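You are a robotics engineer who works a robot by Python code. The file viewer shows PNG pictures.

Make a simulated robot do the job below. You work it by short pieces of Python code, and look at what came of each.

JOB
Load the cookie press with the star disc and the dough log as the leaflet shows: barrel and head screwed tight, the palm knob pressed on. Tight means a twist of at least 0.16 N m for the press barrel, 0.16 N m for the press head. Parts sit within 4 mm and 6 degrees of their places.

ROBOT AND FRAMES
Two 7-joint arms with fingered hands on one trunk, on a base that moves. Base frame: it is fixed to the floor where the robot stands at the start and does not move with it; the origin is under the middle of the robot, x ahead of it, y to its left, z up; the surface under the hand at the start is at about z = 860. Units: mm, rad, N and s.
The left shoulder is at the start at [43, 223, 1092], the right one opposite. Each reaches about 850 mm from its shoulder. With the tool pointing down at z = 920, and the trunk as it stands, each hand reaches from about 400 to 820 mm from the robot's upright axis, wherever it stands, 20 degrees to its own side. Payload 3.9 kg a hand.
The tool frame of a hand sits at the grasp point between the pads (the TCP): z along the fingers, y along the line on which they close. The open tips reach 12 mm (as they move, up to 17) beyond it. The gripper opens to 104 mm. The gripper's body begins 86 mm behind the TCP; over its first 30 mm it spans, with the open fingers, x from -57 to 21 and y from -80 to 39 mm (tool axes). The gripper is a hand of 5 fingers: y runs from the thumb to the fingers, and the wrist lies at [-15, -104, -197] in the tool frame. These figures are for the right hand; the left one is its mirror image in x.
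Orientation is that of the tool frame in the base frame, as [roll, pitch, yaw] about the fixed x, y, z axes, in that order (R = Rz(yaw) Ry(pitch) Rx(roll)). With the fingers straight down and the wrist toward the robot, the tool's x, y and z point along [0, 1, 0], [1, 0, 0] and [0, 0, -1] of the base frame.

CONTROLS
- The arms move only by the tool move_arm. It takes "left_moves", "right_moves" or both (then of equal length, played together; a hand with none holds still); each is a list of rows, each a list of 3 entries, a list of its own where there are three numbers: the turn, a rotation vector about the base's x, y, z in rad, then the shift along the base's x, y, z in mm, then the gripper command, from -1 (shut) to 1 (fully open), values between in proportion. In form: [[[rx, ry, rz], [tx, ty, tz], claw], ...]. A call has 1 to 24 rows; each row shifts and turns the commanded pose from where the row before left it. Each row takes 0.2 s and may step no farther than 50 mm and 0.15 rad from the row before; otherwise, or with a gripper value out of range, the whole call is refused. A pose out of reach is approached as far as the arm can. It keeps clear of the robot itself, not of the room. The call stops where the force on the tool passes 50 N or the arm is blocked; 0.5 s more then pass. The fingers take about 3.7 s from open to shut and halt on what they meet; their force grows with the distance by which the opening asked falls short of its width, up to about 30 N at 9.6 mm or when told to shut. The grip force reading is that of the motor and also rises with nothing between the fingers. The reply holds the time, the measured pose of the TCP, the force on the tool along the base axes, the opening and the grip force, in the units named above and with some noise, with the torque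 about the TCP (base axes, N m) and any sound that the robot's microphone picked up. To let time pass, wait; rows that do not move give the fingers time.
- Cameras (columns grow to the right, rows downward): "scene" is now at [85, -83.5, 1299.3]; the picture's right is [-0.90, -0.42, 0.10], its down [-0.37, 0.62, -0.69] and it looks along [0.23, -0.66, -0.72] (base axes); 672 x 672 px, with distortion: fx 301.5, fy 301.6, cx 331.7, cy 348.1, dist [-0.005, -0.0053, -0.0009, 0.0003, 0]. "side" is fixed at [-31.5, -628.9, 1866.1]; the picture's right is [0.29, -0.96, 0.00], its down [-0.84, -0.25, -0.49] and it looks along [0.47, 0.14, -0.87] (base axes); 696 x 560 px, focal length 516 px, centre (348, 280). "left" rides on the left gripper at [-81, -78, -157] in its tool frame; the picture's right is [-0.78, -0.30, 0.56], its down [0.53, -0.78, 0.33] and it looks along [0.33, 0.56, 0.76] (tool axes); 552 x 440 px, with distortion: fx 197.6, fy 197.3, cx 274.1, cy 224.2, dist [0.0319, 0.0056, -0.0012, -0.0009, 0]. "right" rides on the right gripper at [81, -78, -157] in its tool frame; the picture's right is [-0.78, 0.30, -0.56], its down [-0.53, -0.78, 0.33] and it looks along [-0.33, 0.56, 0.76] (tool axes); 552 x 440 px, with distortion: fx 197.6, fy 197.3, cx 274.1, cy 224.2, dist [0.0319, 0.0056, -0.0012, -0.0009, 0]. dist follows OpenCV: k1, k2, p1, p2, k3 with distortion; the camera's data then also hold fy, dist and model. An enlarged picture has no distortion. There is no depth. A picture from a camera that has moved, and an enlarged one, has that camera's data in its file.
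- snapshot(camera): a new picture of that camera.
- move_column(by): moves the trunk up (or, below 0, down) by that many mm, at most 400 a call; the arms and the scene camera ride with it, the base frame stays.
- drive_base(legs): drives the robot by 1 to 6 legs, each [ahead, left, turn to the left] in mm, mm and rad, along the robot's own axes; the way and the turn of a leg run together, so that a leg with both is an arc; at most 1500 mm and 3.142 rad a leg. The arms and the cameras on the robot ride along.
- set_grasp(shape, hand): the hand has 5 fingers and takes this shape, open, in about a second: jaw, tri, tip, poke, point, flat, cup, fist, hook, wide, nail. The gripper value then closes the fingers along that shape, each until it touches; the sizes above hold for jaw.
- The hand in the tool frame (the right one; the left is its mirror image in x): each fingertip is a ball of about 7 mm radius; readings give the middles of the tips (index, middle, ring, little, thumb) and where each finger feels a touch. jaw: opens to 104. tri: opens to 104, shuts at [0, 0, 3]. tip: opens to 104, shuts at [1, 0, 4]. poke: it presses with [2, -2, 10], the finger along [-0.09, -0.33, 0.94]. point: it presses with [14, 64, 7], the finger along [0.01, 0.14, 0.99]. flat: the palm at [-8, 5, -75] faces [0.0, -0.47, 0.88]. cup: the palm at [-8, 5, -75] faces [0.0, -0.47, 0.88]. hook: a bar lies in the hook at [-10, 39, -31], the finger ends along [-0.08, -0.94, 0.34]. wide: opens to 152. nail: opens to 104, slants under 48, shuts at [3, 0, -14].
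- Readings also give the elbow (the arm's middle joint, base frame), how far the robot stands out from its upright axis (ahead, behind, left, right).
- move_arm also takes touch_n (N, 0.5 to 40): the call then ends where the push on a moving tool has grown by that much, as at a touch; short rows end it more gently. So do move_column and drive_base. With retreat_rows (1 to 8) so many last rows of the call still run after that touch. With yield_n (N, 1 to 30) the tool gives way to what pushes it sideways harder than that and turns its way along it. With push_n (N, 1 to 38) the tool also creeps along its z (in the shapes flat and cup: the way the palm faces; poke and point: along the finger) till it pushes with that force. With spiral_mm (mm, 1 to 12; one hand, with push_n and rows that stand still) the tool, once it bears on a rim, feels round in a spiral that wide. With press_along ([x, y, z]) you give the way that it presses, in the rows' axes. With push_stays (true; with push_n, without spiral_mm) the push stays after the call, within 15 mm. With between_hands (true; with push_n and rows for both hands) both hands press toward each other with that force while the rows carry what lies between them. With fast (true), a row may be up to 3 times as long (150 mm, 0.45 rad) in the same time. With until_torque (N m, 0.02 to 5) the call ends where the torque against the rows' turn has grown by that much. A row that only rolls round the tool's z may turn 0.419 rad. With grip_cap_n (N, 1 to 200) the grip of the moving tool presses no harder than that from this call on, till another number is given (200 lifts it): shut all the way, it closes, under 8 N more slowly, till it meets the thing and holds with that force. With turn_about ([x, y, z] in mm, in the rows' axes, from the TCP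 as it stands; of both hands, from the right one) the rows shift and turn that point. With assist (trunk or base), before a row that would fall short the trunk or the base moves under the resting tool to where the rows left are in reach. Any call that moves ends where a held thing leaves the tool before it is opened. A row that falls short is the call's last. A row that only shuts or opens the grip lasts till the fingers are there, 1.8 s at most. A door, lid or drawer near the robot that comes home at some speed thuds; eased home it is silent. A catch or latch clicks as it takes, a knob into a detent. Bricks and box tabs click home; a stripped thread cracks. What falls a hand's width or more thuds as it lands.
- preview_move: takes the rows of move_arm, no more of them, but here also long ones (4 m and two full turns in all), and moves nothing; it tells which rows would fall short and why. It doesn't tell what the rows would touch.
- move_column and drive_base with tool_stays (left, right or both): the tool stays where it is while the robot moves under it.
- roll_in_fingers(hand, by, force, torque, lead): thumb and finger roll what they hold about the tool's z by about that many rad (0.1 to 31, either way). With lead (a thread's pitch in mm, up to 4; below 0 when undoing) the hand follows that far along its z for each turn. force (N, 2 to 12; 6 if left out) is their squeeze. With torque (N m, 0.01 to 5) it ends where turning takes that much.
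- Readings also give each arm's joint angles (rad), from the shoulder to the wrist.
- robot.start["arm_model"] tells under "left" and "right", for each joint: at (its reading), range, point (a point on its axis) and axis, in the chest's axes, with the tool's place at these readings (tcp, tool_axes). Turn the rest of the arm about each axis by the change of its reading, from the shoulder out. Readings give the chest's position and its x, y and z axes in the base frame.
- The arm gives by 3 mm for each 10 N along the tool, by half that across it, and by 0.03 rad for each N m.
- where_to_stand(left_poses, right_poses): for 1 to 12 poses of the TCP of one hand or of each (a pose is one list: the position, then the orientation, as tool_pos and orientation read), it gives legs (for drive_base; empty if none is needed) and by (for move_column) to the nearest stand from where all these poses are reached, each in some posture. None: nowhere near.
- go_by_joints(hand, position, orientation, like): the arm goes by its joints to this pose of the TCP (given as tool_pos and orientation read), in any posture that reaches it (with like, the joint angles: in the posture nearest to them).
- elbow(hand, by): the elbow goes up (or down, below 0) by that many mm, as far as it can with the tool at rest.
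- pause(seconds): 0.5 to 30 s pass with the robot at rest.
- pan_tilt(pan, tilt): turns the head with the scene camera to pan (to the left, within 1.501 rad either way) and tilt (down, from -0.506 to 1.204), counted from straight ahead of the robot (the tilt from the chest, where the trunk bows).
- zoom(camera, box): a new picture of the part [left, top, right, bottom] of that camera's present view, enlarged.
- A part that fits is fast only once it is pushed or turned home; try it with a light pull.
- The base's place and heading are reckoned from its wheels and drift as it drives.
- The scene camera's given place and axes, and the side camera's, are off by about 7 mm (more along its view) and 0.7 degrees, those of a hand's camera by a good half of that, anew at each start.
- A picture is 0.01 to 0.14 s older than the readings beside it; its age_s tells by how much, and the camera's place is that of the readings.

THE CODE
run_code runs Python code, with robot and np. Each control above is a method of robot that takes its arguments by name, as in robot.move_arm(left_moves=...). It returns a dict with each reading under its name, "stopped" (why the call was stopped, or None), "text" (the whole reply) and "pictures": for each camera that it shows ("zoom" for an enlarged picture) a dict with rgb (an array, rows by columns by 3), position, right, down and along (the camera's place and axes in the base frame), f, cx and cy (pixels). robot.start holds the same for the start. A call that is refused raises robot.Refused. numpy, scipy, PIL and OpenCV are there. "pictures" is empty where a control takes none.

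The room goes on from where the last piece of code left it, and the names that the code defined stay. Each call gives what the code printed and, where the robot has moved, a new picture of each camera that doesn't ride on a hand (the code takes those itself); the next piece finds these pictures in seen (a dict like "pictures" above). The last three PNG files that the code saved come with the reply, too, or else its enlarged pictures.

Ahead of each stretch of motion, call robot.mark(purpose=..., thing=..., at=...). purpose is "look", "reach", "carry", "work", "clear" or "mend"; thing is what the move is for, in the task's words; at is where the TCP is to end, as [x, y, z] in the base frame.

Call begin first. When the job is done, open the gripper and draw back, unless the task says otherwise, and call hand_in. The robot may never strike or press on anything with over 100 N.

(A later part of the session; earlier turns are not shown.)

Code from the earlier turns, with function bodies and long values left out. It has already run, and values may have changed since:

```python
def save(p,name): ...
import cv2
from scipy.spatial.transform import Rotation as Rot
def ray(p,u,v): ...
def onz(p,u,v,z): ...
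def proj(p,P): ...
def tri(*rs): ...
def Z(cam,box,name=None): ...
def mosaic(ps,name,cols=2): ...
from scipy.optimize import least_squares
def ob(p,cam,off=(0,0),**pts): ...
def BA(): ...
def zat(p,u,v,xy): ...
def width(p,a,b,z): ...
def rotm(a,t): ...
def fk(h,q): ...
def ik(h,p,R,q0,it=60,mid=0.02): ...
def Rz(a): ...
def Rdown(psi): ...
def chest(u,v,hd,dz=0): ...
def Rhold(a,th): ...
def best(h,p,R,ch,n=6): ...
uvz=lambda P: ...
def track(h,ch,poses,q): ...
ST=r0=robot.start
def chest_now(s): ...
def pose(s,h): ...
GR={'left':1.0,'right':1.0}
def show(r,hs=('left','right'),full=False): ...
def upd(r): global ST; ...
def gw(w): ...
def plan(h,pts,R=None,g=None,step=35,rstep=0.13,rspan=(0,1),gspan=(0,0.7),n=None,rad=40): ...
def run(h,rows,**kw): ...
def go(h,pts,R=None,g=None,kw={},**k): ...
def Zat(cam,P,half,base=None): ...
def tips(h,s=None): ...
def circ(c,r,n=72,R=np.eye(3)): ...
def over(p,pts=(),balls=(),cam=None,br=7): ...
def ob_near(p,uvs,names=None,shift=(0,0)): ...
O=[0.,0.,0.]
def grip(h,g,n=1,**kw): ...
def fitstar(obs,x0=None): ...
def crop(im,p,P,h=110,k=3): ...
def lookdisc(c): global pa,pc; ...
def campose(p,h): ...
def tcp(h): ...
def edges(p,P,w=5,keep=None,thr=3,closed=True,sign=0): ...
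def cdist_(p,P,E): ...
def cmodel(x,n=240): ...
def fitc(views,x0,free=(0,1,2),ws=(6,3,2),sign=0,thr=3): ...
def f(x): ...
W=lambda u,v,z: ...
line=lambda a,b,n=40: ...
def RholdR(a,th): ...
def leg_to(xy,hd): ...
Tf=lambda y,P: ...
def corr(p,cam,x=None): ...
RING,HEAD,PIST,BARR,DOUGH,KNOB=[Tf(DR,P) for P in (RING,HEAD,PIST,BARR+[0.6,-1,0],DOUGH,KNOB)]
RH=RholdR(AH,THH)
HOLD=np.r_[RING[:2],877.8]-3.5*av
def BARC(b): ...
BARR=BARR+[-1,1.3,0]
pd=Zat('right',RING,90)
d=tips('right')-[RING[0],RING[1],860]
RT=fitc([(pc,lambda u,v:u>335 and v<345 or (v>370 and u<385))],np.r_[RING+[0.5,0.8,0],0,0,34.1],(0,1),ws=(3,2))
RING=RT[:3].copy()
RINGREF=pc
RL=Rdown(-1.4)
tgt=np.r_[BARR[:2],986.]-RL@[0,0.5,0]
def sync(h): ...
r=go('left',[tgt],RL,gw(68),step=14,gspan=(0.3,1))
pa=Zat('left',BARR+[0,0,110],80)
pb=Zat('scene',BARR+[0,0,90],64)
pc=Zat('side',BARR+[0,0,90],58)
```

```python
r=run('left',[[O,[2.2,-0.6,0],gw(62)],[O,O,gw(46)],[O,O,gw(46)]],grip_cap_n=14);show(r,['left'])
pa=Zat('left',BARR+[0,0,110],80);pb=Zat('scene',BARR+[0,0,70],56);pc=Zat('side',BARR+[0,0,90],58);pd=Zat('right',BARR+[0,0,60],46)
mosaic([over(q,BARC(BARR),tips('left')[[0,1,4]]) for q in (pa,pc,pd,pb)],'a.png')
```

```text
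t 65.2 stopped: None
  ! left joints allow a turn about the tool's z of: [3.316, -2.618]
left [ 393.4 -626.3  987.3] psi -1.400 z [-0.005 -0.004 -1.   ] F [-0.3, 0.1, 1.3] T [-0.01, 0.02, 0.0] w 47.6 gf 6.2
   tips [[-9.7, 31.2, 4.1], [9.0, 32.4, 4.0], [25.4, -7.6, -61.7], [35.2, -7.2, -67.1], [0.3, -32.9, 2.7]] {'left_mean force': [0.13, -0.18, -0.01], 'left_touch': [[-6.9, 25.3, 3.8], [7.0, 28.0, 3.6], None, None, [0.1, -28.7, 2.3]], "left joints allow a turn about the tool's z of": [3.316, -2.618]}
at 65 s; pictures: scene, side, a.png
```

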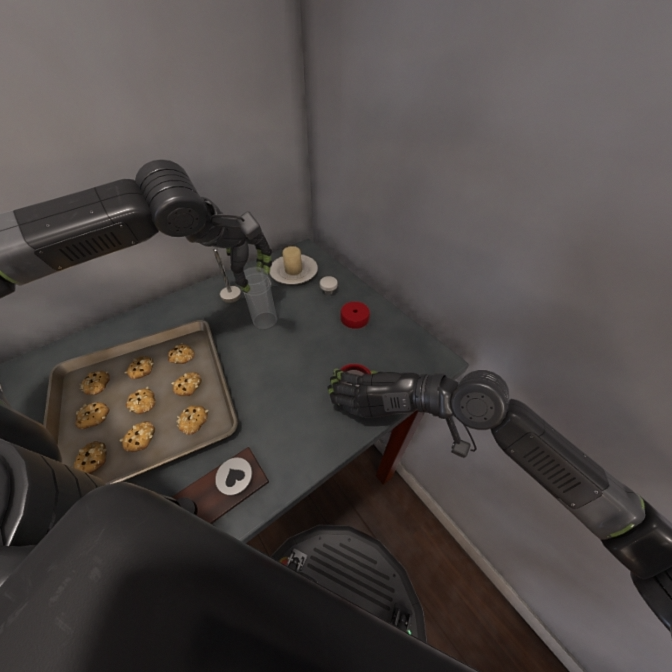

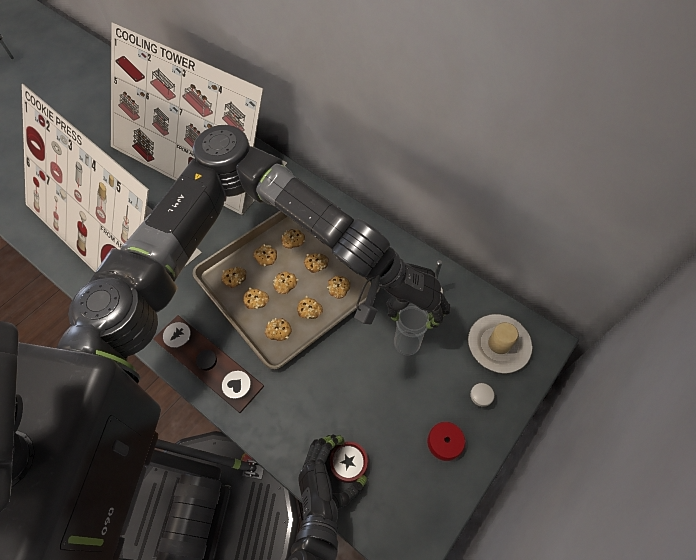

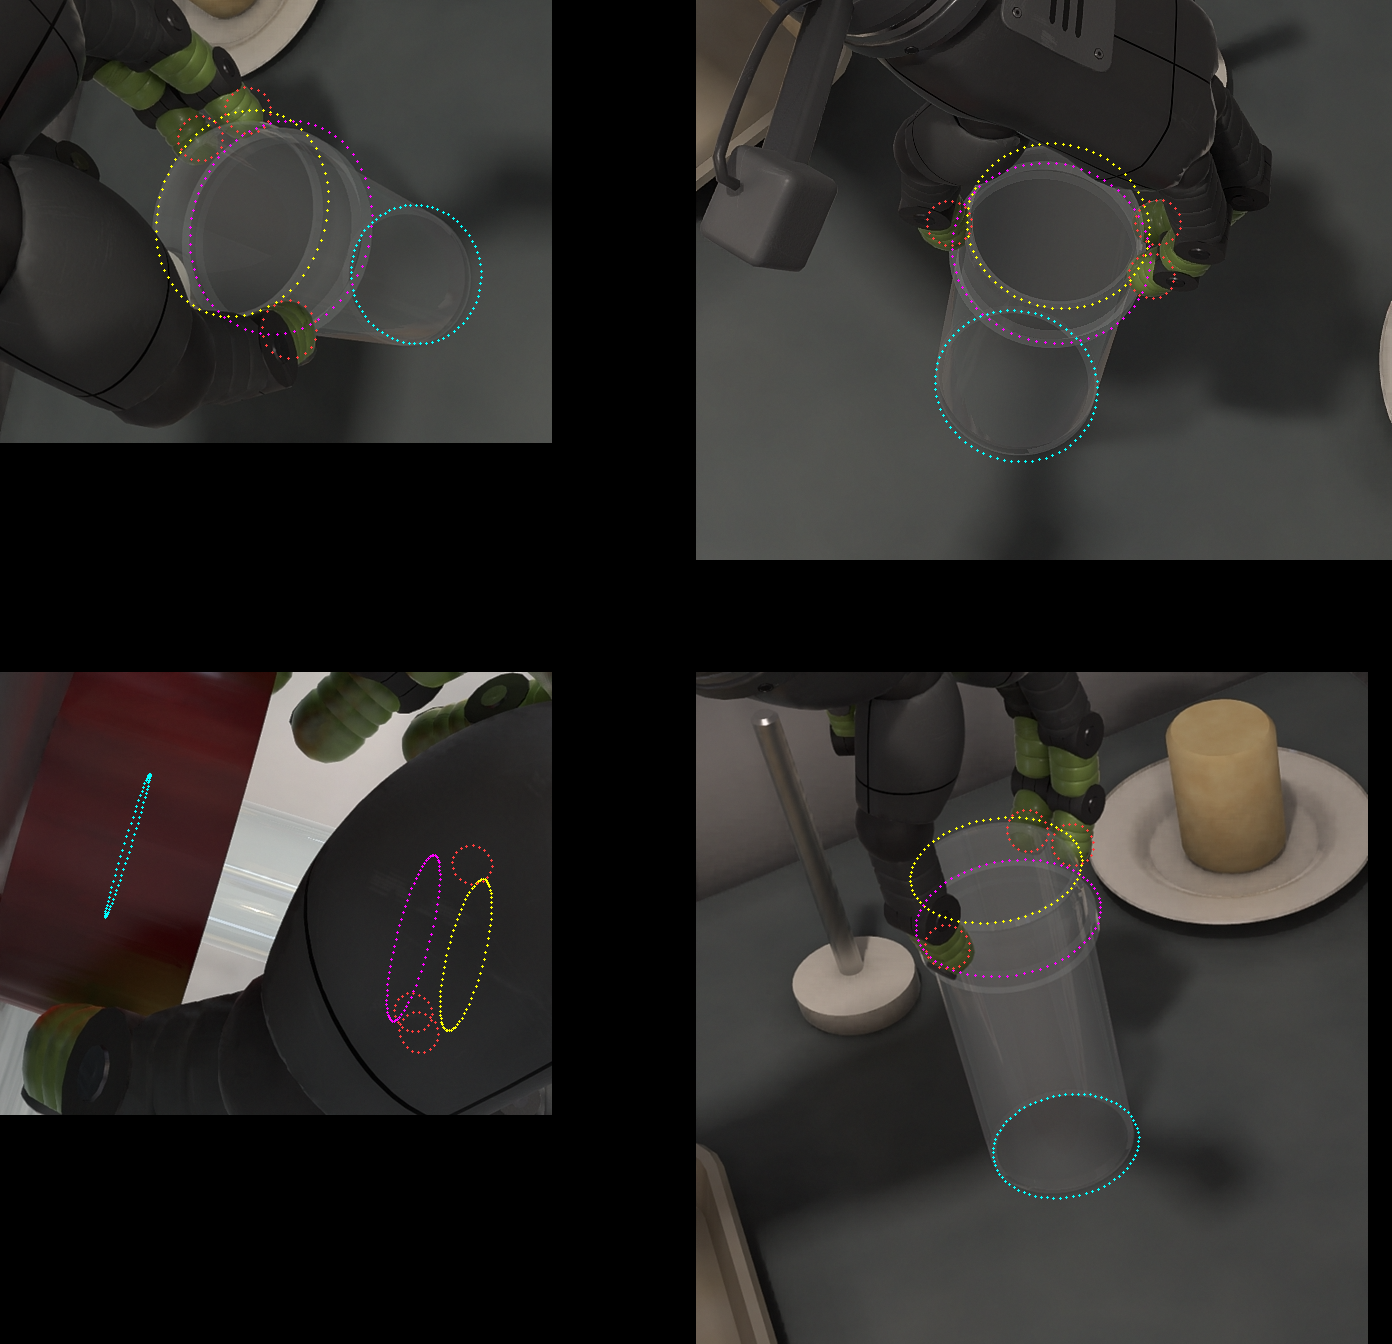

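```python
robot.mark(purpose='carry',thing='press barrel',at=[RING[0],RING[1],1008])
p=sync('left');ZPICK=p[2];print(p);BOXL=[195,190,365,326];bl0=Z('left',BOXL)
r=run('left',[[O,O,gw(38)],[O,[0,0,4],gw(38)],[O,[0,0,10],gw(38)]],grip_cap_n=13);show(r,['left'])
t=r.get('left_touch');assert t and all(t[i] is not None for i in(0,1,4)) and not r['stopped']
off=6*np.array([np.cos(-1.3),np.sin(-1.3),0]);a=np.r_[RING[:2],0]+off
rows=plan('left',[[p[0]-25,p[1],1075],a+[0,0,1085],a+[0,0,1062]],Rdown(-0.35),step=32,rspan=(0.1,0.85),rad=25);t=robot.preview_move(left_moves=rows)['text'];print(t);assert t.startswith('every')
r=run('left',rows);show(r,['left'],True);p=sync('left')
B=np.r_[p[:2],p[2]-ZPICK+860.3]
pa=Z('left',BOXL);pa['cam']='left';pb=Zat('scene',B+[0,0,60],80);pc=Zat('side',B,58);pd=Zat('right',RING+[0,0,30],90)
mosaic([over(q,BARC(B)+[circ(RING,34.2)]) for q in (pa,pc,pd,pb)],'a.png');mosaic([bl0,pa],'b.png')
```

```text
[ 393.424 -626.64   986.507]
t 66.3 stopped: None
  ! left joints allow a turn about the tool's z of: [3.316, -2.618]
left [ 393.4 -625.3 1000.4] psi -1.400 z [-0.005 -0.004 -1.   ] F [0.0, -0.4, -0.6] T [-0.03, 0.0, 0.0] w 46.3 gf 13.2
   tips [[-9.7, 31.2, 4.1], [9.7, 30.7, 4.8], [25.0, -4.9, -64.8], [36.5, -5.9, -69.7], [0.3, -32.9, 2.7]] {'left_touch': [[-7.2, 25.3, 4.5], [6.9, 27.5, 3.9], None, None, [-0.1, -27.7, 4.0]], "left joints allow a turn about the tool's z of": [3.316, -2.618]}
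every row is in reach
left fingertips at the last pose, as now bent (base frame): [[158.0, -604.0, 1058.0], [164.0, -587.0, 1058.0], [136.0, -560.0, 1127.0], [139.0, -548.0, 1132.0], [101.0, -574.0, 1059.0]]
t 70.0 stopped: None
  ! left joints allow a turn about the tool's z of: [5.236, -1.047]
left [ 132.1 -585.8 1062.8] psi -0.354 z [ 0.003  0.005 -1.   ] F [0.6, -0.3, -1.2] T [0.0, -0.05, -0.03] w 46.1 gf 13.1
   tips [[-9.4, 30.1, 3.5], [9.7, 30.7, 4.8], [25.3, -4.0, -65.4], [36.5, -5.9, -69.7], [0.3, -32.9, 2.7]] {'left_touch': [[-6.6, 26.7, 4.4], [7.7, 27.4, 4.4], None, None, [0.3, -27.8, 2.8]], "left joints allow a turn about the tool's z of": [5.236, -1.047]}
   q [2.309, 0.344, -1.997, 2.004, 1.752, -1.73, 2.527] elbow uvz [ 440. -294. 1365.] chest [-47.7, -194.6, 1166.6]
at 70 s; pictures: scene, side, a.png, b.png
```

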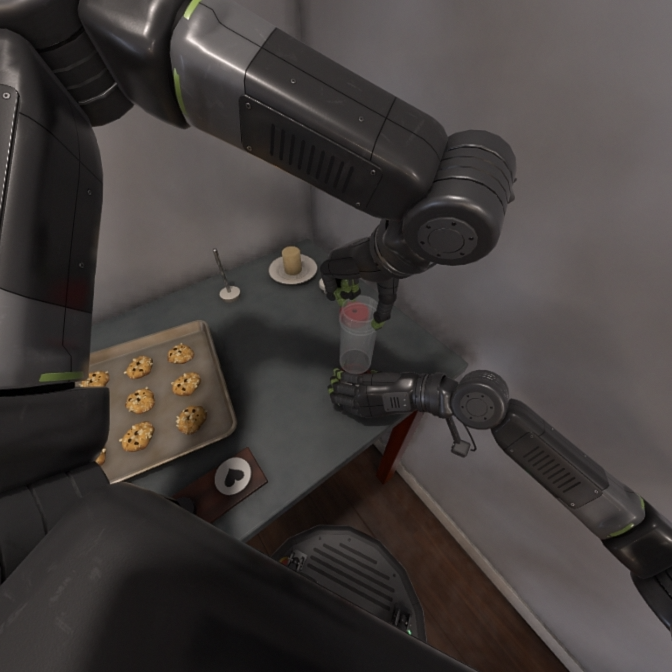

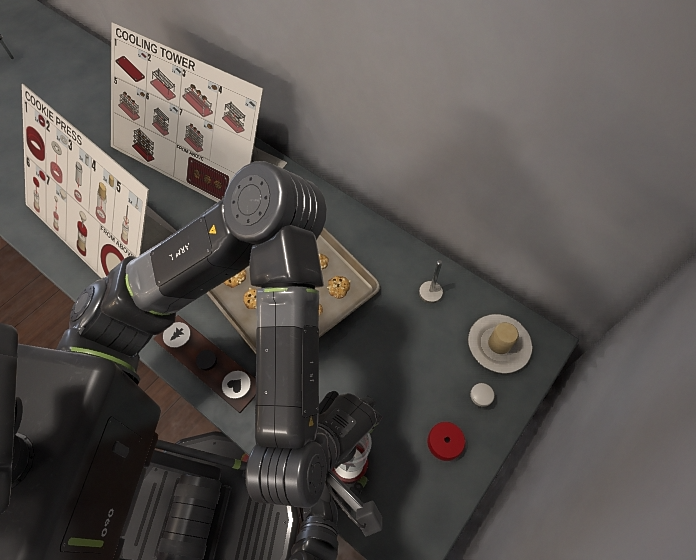

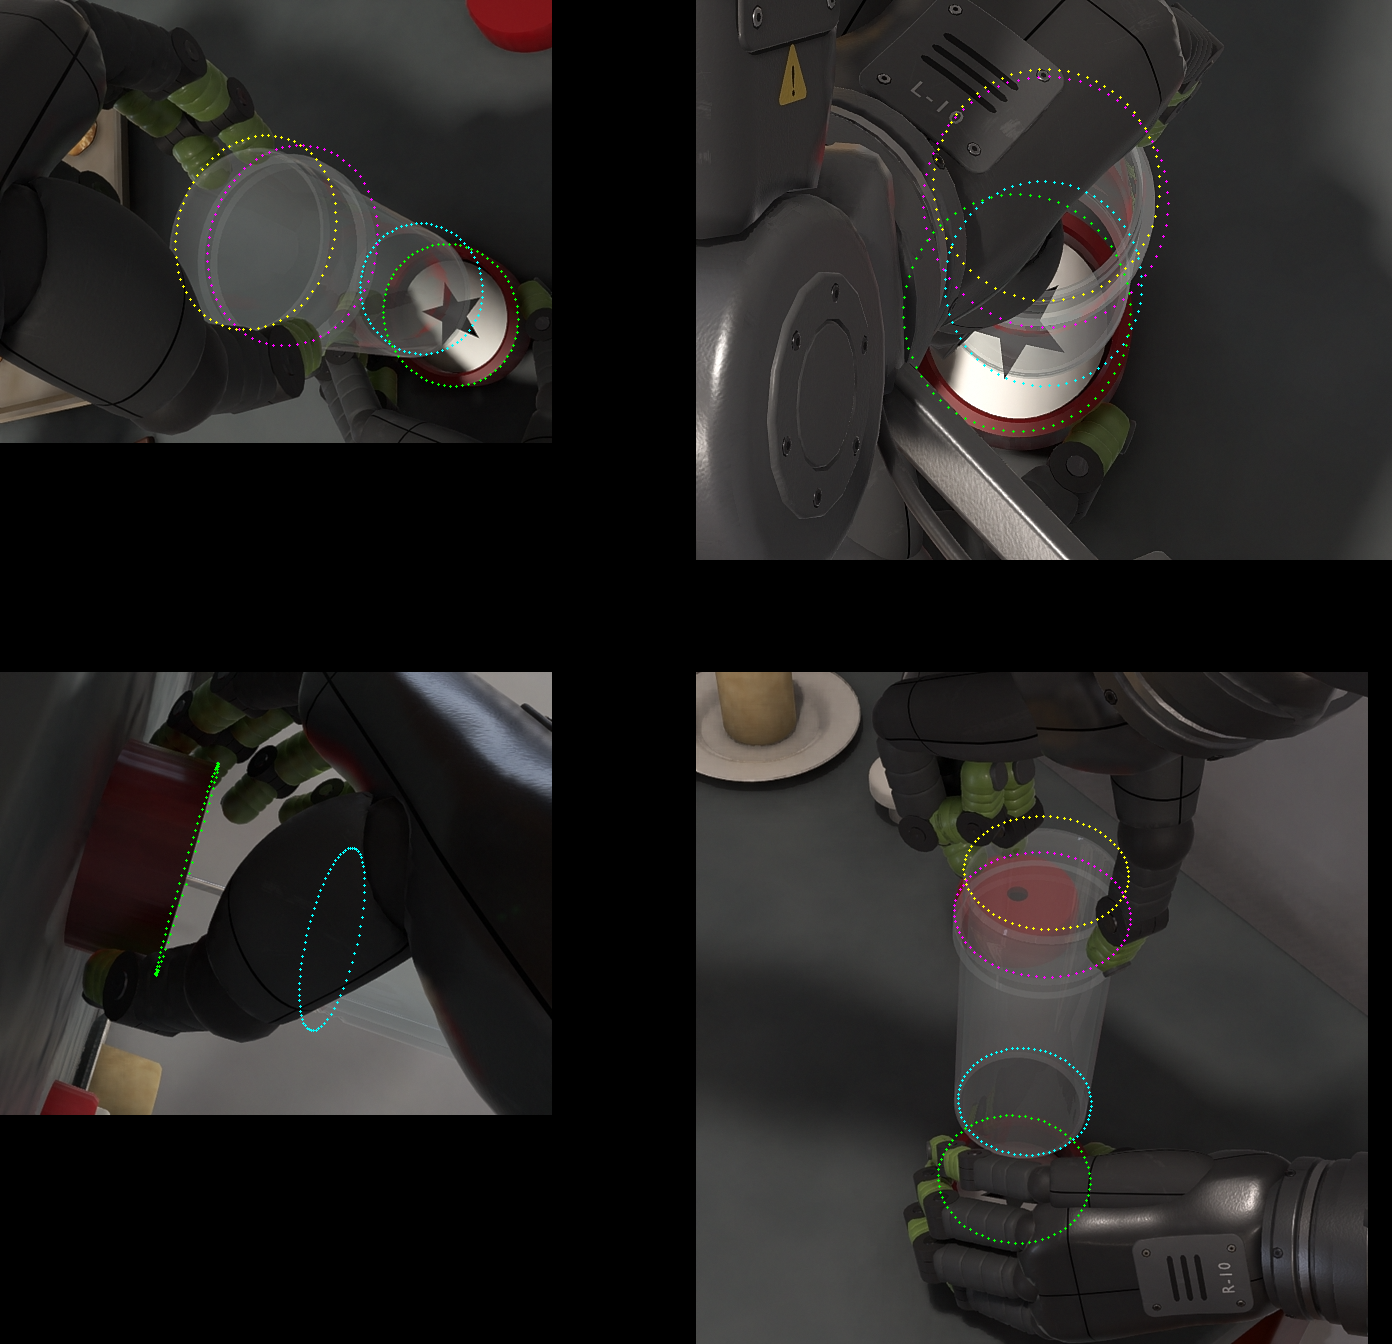

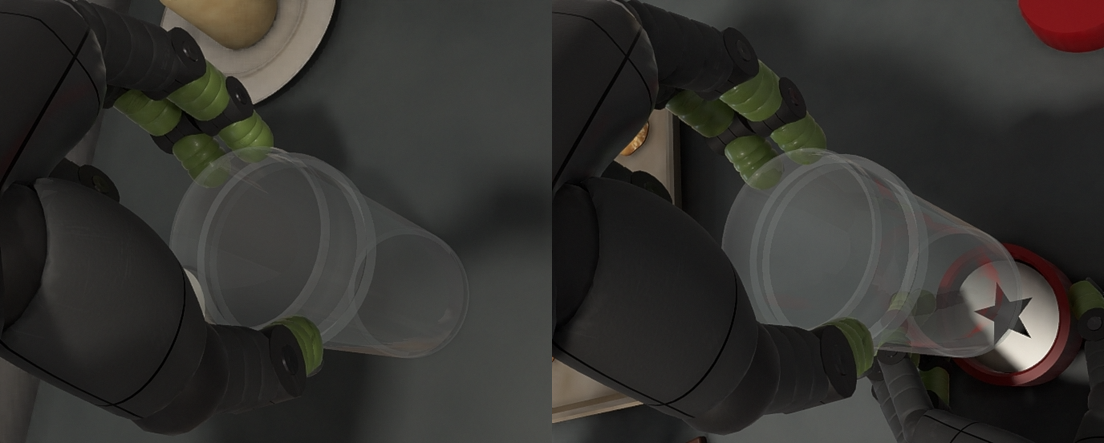

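```python
def enh(im,lo=None,hi=None):
    g=im.astype(float);lo=np.percentile(g,3) if lo is None else lo;hi=np.percentile(g,97) if hi is None else hi
    return np.clip((g-lo)/(hi-lo)*255,0,255).astype(np.uint8)
def E(p): q=dict(p);q['rgb']=enh(p['rgb']);return q
b1=Zat('scene',B+[0,0,68],56);b2=Zat('left',B+[0,0,5],46);b3=Zat('left',B+[0,0,122],50);b4=pc
mosaic([E(q) for q in (b1,b4,b2,b3)],'a.png')
```

```text
at 70 s; pictures: a.png
```

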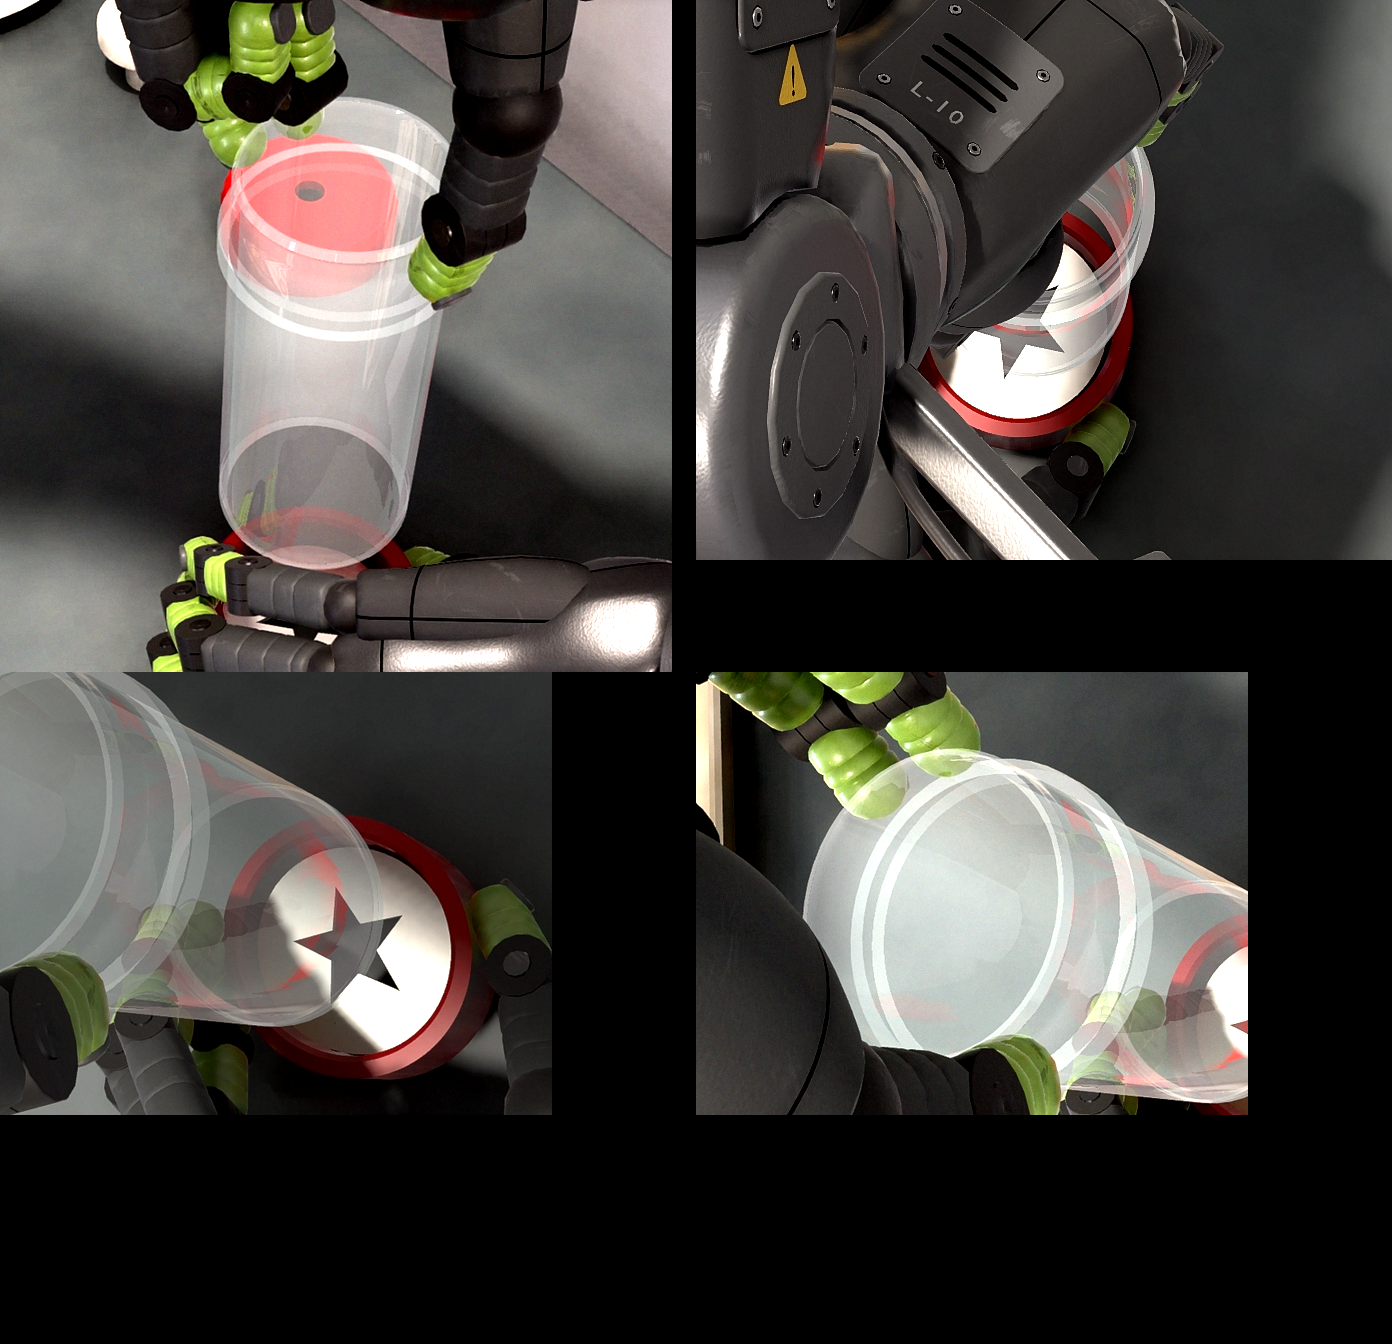

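```python
corr1=corr
def corr(p,cam,x=None):
    q=corr1(p,cam,x)
    if 'dp' in p: q['position']=q['position']+p['dp']
    return q
def register(ps,prs,sig=2.0):
    # small per-shot position correction from known points
    for p in ps: p.pop('dp',None)
    def f(d):
        return np.concatenate([proj(corr(dict(p,dp=d),p['cam']),P)[0]-uv for p,P,uv in prs]+[d/sig])
    s=least_squares(f,np.zeros(3));print('reg',s.x,s.fun[:-3].round(1))
    for p in ps:p['dp']=s.x
s3=corr(RINGREF,'side');SPw=np.array([onz(s3,u-696,v,877.2) for u,v in [(1018,231),(1079,246),(1086,313),(1026,340),(984,288)]])
def near(p,Ps,uvs):
    pr=proj(corr(p,p['cam']),Ps);return [(p,Ps[np.linalg.norm(pr-uv,axis=1).argmin()],np.array(uv,float)) for uv in uvs]
register([b2,b3],near(b2,SPw,[(336,214),(403,242),(400,320),(329,339),(293,269)]))
register([b1],[(b1,HEAD,(310,191))])
A=lambda *pts,o=(0,0):np.array(pts,float)-o
def fitaxis(obs,x0,free):
    # x: centre xyz, tilt rx ry, then pairs (height, radius)
    x=np.array(x0,float);free=list(free)
    def f(y):
        z=x.copy();z[free]=y;Rm=Rot.from_rotvec([z[3],z[4],0]).as_matrix()
        return np.concatenate([cdist_(p,circ(z[:3]+Rm[:,2]*z[5+2*k],z[6+2*k],360,Rm),Ep) for p,k,Ep in obs])
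    s=least_squares(f,x[free],x_scale='jac',loss='soft_l1');x[free]=s.x;print(x,s.fun.round(1));return x
obsB=[(b1,0,A((219,490),(314,569),(408,500),(312,417))),(b1,1,A((350,97),(231,170),(345,264))),
(b2,0,A((382,900),(283,1026),(270,782),o=(0,672))),(b3,1,A((804,915),(950,749),(1074,890),o=(696,672))),(b4,0,A((1030,376),(1129,285),o=(696,0)))]
XB=fitaxis(obsB,np.r_[B,0,0,0,28,131,27],[0,1,2,3,4,6,7,8]);print(B,RING)
def axc(z):
    Rm=Rot.from_rotvec([z[3],z[4],0]).as_matrix();return [circ(z[:3]+Rm[:,2]*z[k],z[k+1],72,Rm) for k in range(5,len(z),2)]
mosaic([over(E(q),axc(XB)+[circ(RING,34.1)]) for q in (b1,b4,b2,b3)],'a.png')
```

```text
reg [ 1.297  0.772 -4.314] [-1.1  2.2 -0.6  1.5  0.8  0.4  1.  -4.4 -0.1  0.4]
reg [ 0.521 -0.062  0.296] [-0. -0.]
[ 133.149 -582.095  938.193   -0.006   -0.018    0.      27.836  127.8     27.927] [ 0.6 -0.4 -1.5  1.2 -3.4 -0.7 -0.   6.9 -0.1 -2.1  0.7  0.6 -0.   0.2 -0.2]
[ 132.223 -585.514  936.51 ] [ 130.469 -578.093  888.096]
at 70 s; pictures: a.png
```

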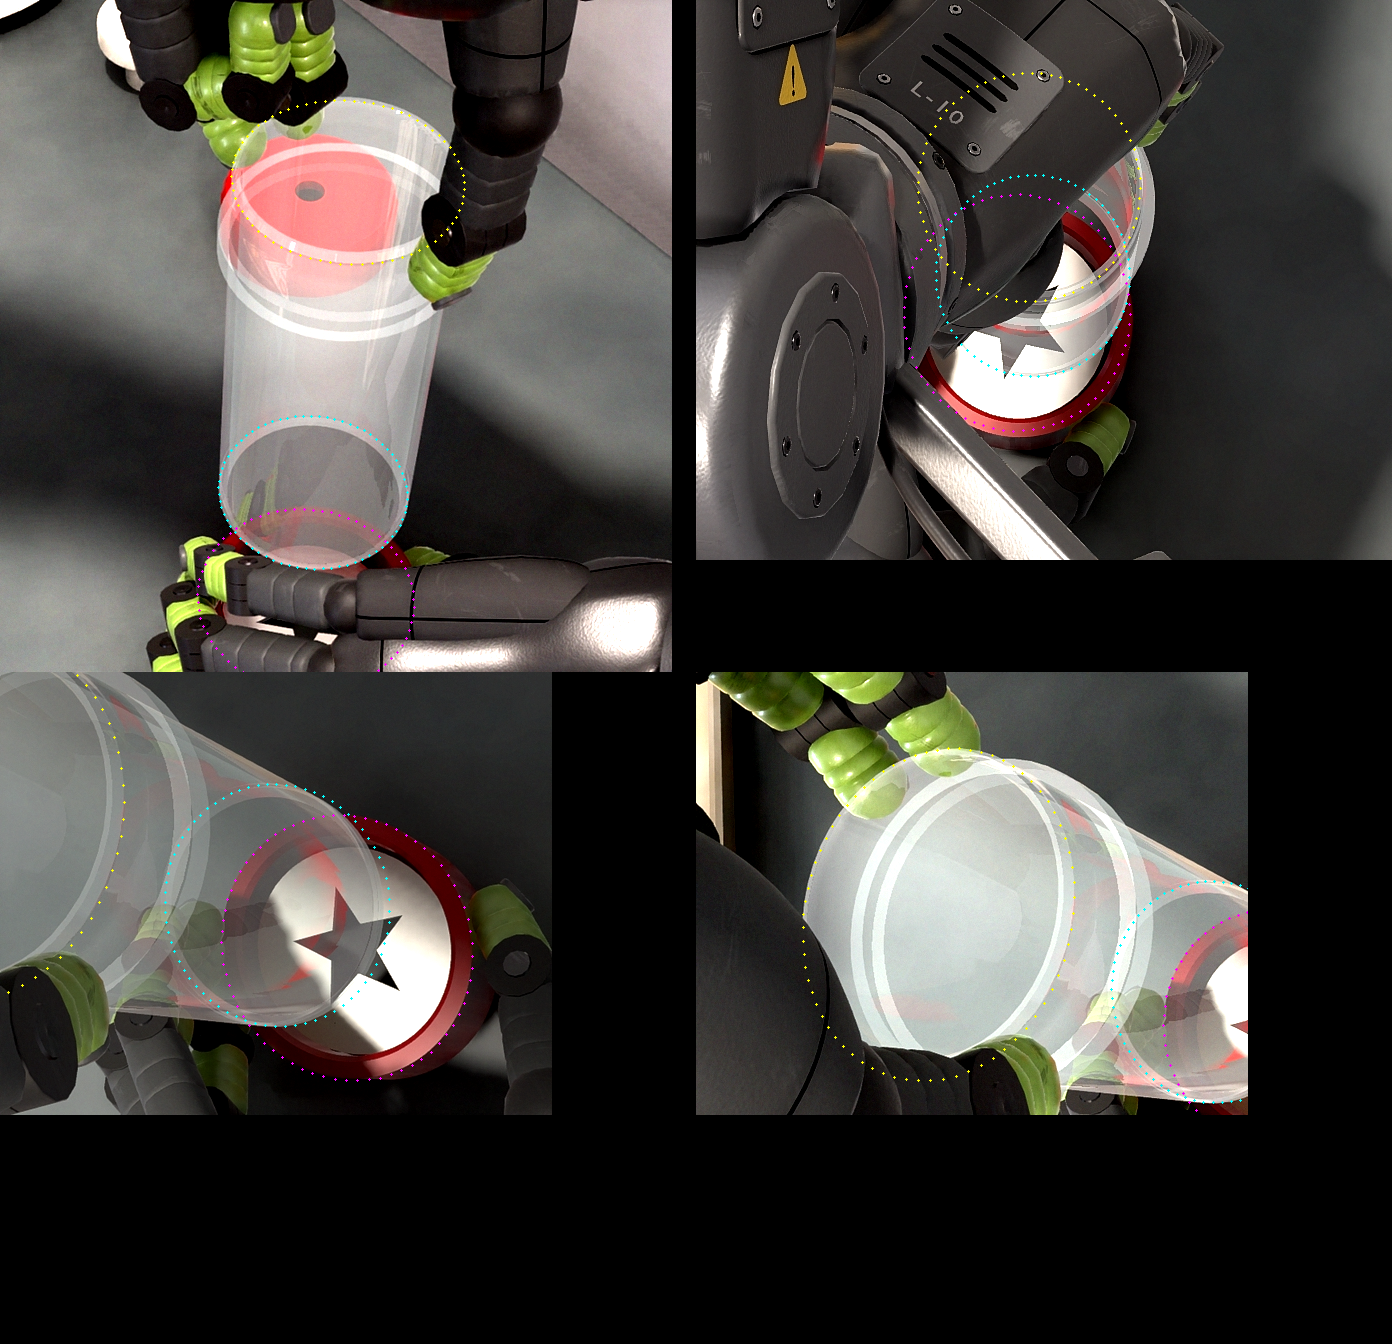

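```python
g=GR['left']
r=run('left',[[O,[0,0,-6],g],[O,[0,0,-12],g],[O,[-0.4,0.6,-12],g],[O,[-0.7,1.0,-9],g],[O,[-0.7,1.0,-5],g],[O,[-0.3,0.5,-2],g]]);show(r)
B=XB[:3]+[-2.1,3.1,-46]
def look4(B,hl=46):
    global b1,b2,b4,b5
    b1=Zat('scene',B+[0,0,68],56);b2=Zat('left',B+[0,0,5],hl);b4=Zat('side',RING,58);b5=Zat('right',RING+[0,0,5],60)
look4(B)
mosaic([over(E(q),[circ(B,27.85),circ(B+[0,0,129],27.85),circ(RING,34.1)]) for q in (b1,b4,b2,b5)],'a.png')
```

```text
t 71.5 stopped: None
  ! left joints allow a turn about the tool's z of: [5.411, -1.047]
left [ 129.  -582.2 1014.8] psi -0.354 z [ 0.003  0.005 -1.   ] F [-0.3, -0.3, -0.4] T [0.0, 0.01, 0.0] w 47.0 gf 13.3
   tips [[-8.7, 30.7, 3.2], [9.7, 30.7, 4.8], [25.3, -4.0, -65.4], [36.5, -5.9, -69.7], [0.3, -32.9, 2.7]] {'left_touch': [[-6.8, 25.7, 3.1], [7.7, 26.7, 3.7], None, None, [0.5, -27.8, 2.5]], "left joints allow a turn about the tool's z of": [5.411, -1.047]}
right [ 126.2 -578.6  877.7] psi 1.004 z [ 0.723 -0.461 -0.514] F [0.4, 0.0, -0.8] T [0.03, 0.04, -0.04] w 64.1 gf 2.9
   tips [[5.6, 39.8, 3.4], [-11.1, 39.5, 4.1], [-27.4, 34.2, 0.1], [-42.9, 35.3, -11.6], [-0.4, -38.5, 3.1]] {'right_touch': [[5.7, 33.6, 4.2], [-11.3, 33.3, 4.0], None, None, [-0.9, -32.6, 2.5]]}
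at 72 s; pictures: scene, side, a.png
```

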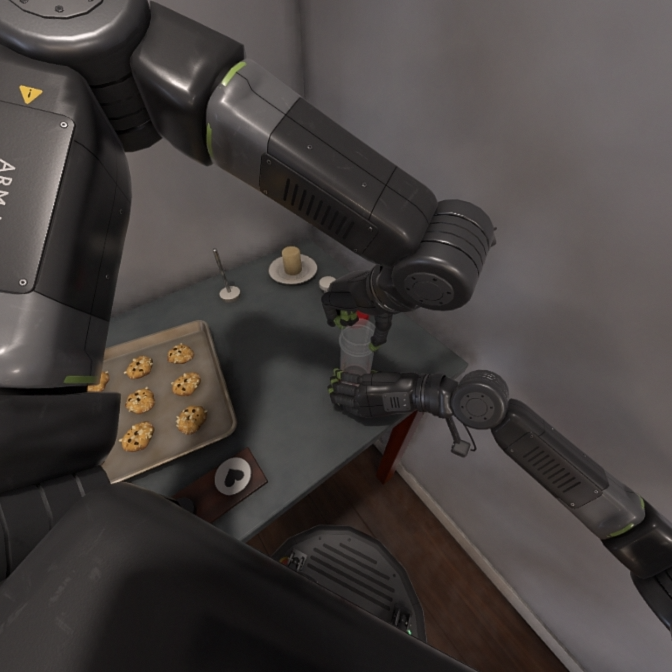

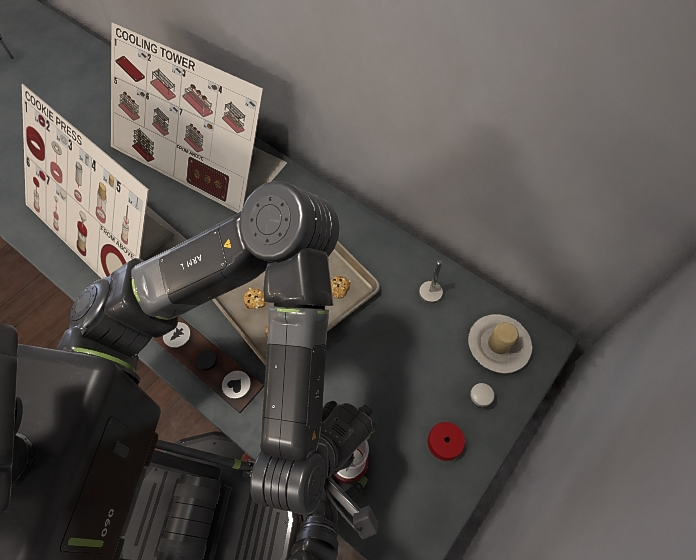

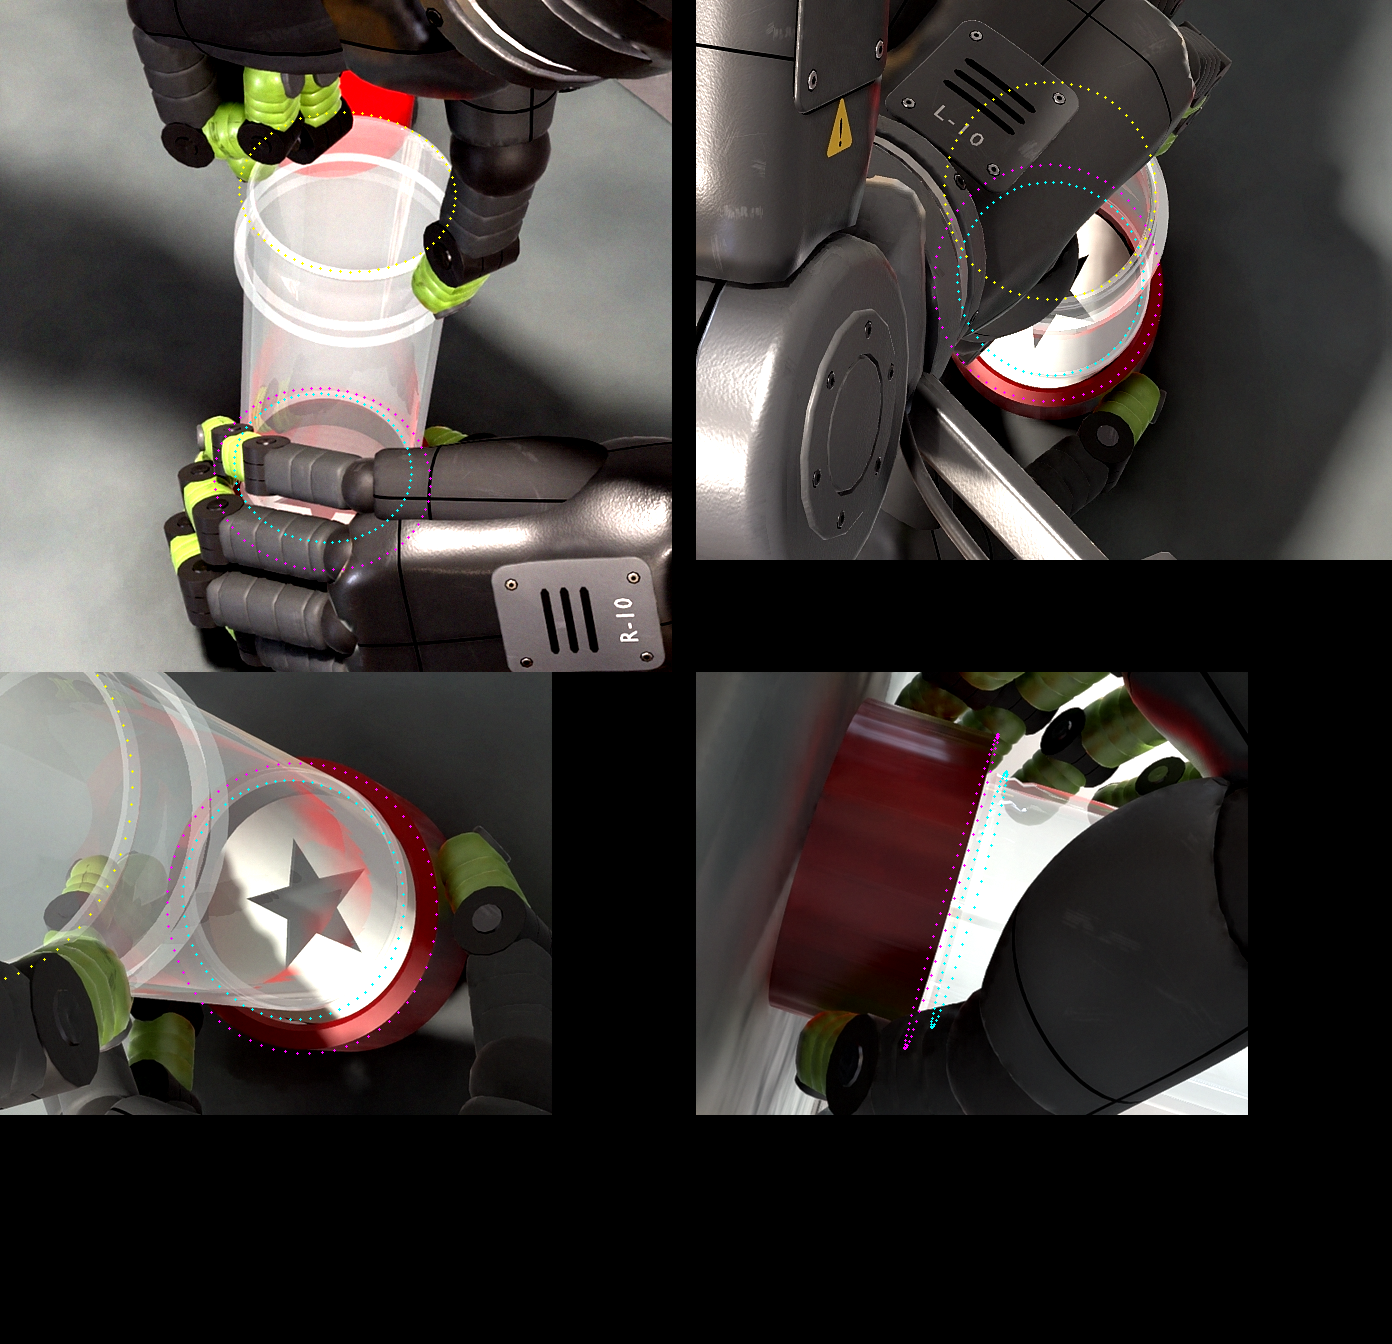

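```python
def big(im,box,k=3): return cv2.resize(im[box[1]:box[3],box[0]:box[2]],None,fx=k,fy=k,interpolation=cv2.INTER_CUBIC)
RT=fitc([(b4,lambda u,v:(u>440 and 275<v<345) or (v>375 and 290<u<385))],np.r_[RING,0,0,34.1],(0,1),ws=(4,2));print(RT[:2]-RING[:2])
mosaic([big(b5['rgb'],(170,40,420,370),2),big(b4['rgb'],(250,200,480,430)),big(b2['rgb'],(150,70,480,400),2),big(b1['rgb'],(200,350,440,570))],'a.png')
```

```text
fit [ 129.196 -579.54   888.096    0.       0.      34.1  ] n [28] med 0.08
[-1.273 -1.447]
at 72 s; pictures: a.png
```

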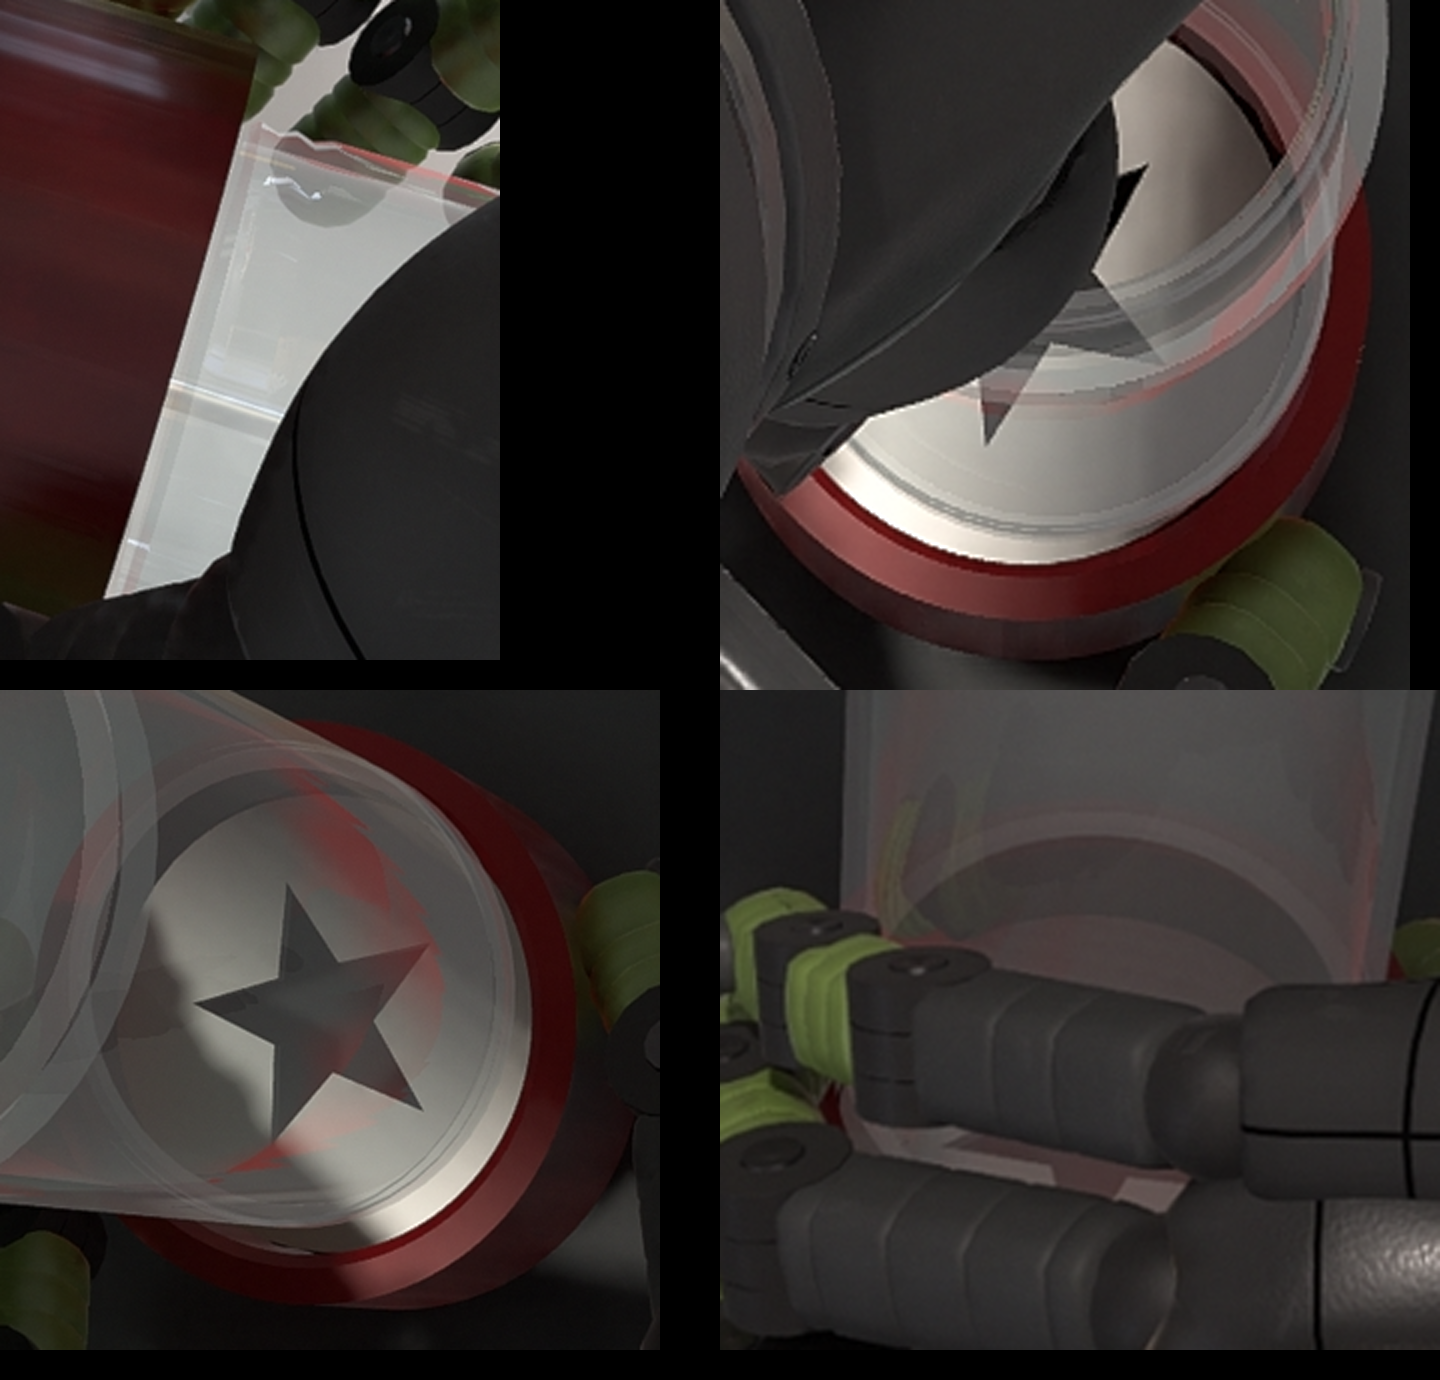

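```python
RING=RT[:3].copy()
r=run('left',[[O,[-2.0,1.4,0],g]]+[[O,[0,0,-1.5],g]]*9,touch_n=2.5);show(r)
look4(np.r_[RING[:2],883]);print(sync('left'))
mosaic([over(q,[circ(np.r_[RING[:2],1012],27.85),circ(RING,34.1)]) for q in (b1,b4,b2,b5)],'a.png')
```

```text
t 73.4 stopped: stopped in row 7 (left hand): the force on the tool changed by as much as was asked; the commanded pose now lies on the row's line, as far along as the tool got
  ! left joints allow a turn about the tool's z of: [5.411, -1.047]
  ! stopped in row 7 (left hand): the force on the tool changed by as much as was asked; the commanded pose now lies on the row's line, as far along as the tool got
left [ 127.5 -582.2 1010.1] psi -0.355 z [ 0.003  0.005 -1.   ] F [-0.4, 0.8, 0.4] T [0.03, -0.05, -0.01] w 47.2 gf 12.5
   tips [[-8.7, 30.7, 3.2], [9.7, 30.7, 4.8], [25.3, -4.0, -65.4], [36.5, -5.9, -69.7], [0.3, -32.9, 2.7]] {'left_touch': [[-7.1, 25.6, 3.1], [7.4, 26.9, 3.6], None, None, [0.1, -27.5, 3.2]], "left joints allow a turn about the tool's z of": [5.411, -1.047]}
right [ 126.1 -578.5  877.8] psi 1.004 z [ 0.723 -0.461 -0.514] F [-0.1, -0.6, 0.9] T [0.02, -0.05, -0.02] w 64.1 gf 3.1
   tips [[5.6, 39.8, 3.4], [-11.1, 39.5, 4.1], [-27.4, 34.2, 0.1], [-42.9, 35.3, -11.6], [-0.4, -38.5, 3.1]] {'right_touch': [[6.2, 33.9, 3.6], [-11.4, 34.3, 4.3], None, None, [0.2, -33.3, 3.3]]}
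[ 127.76  -581.758 1009.879]
at 73 s; pictures: scene, side, a.png
```

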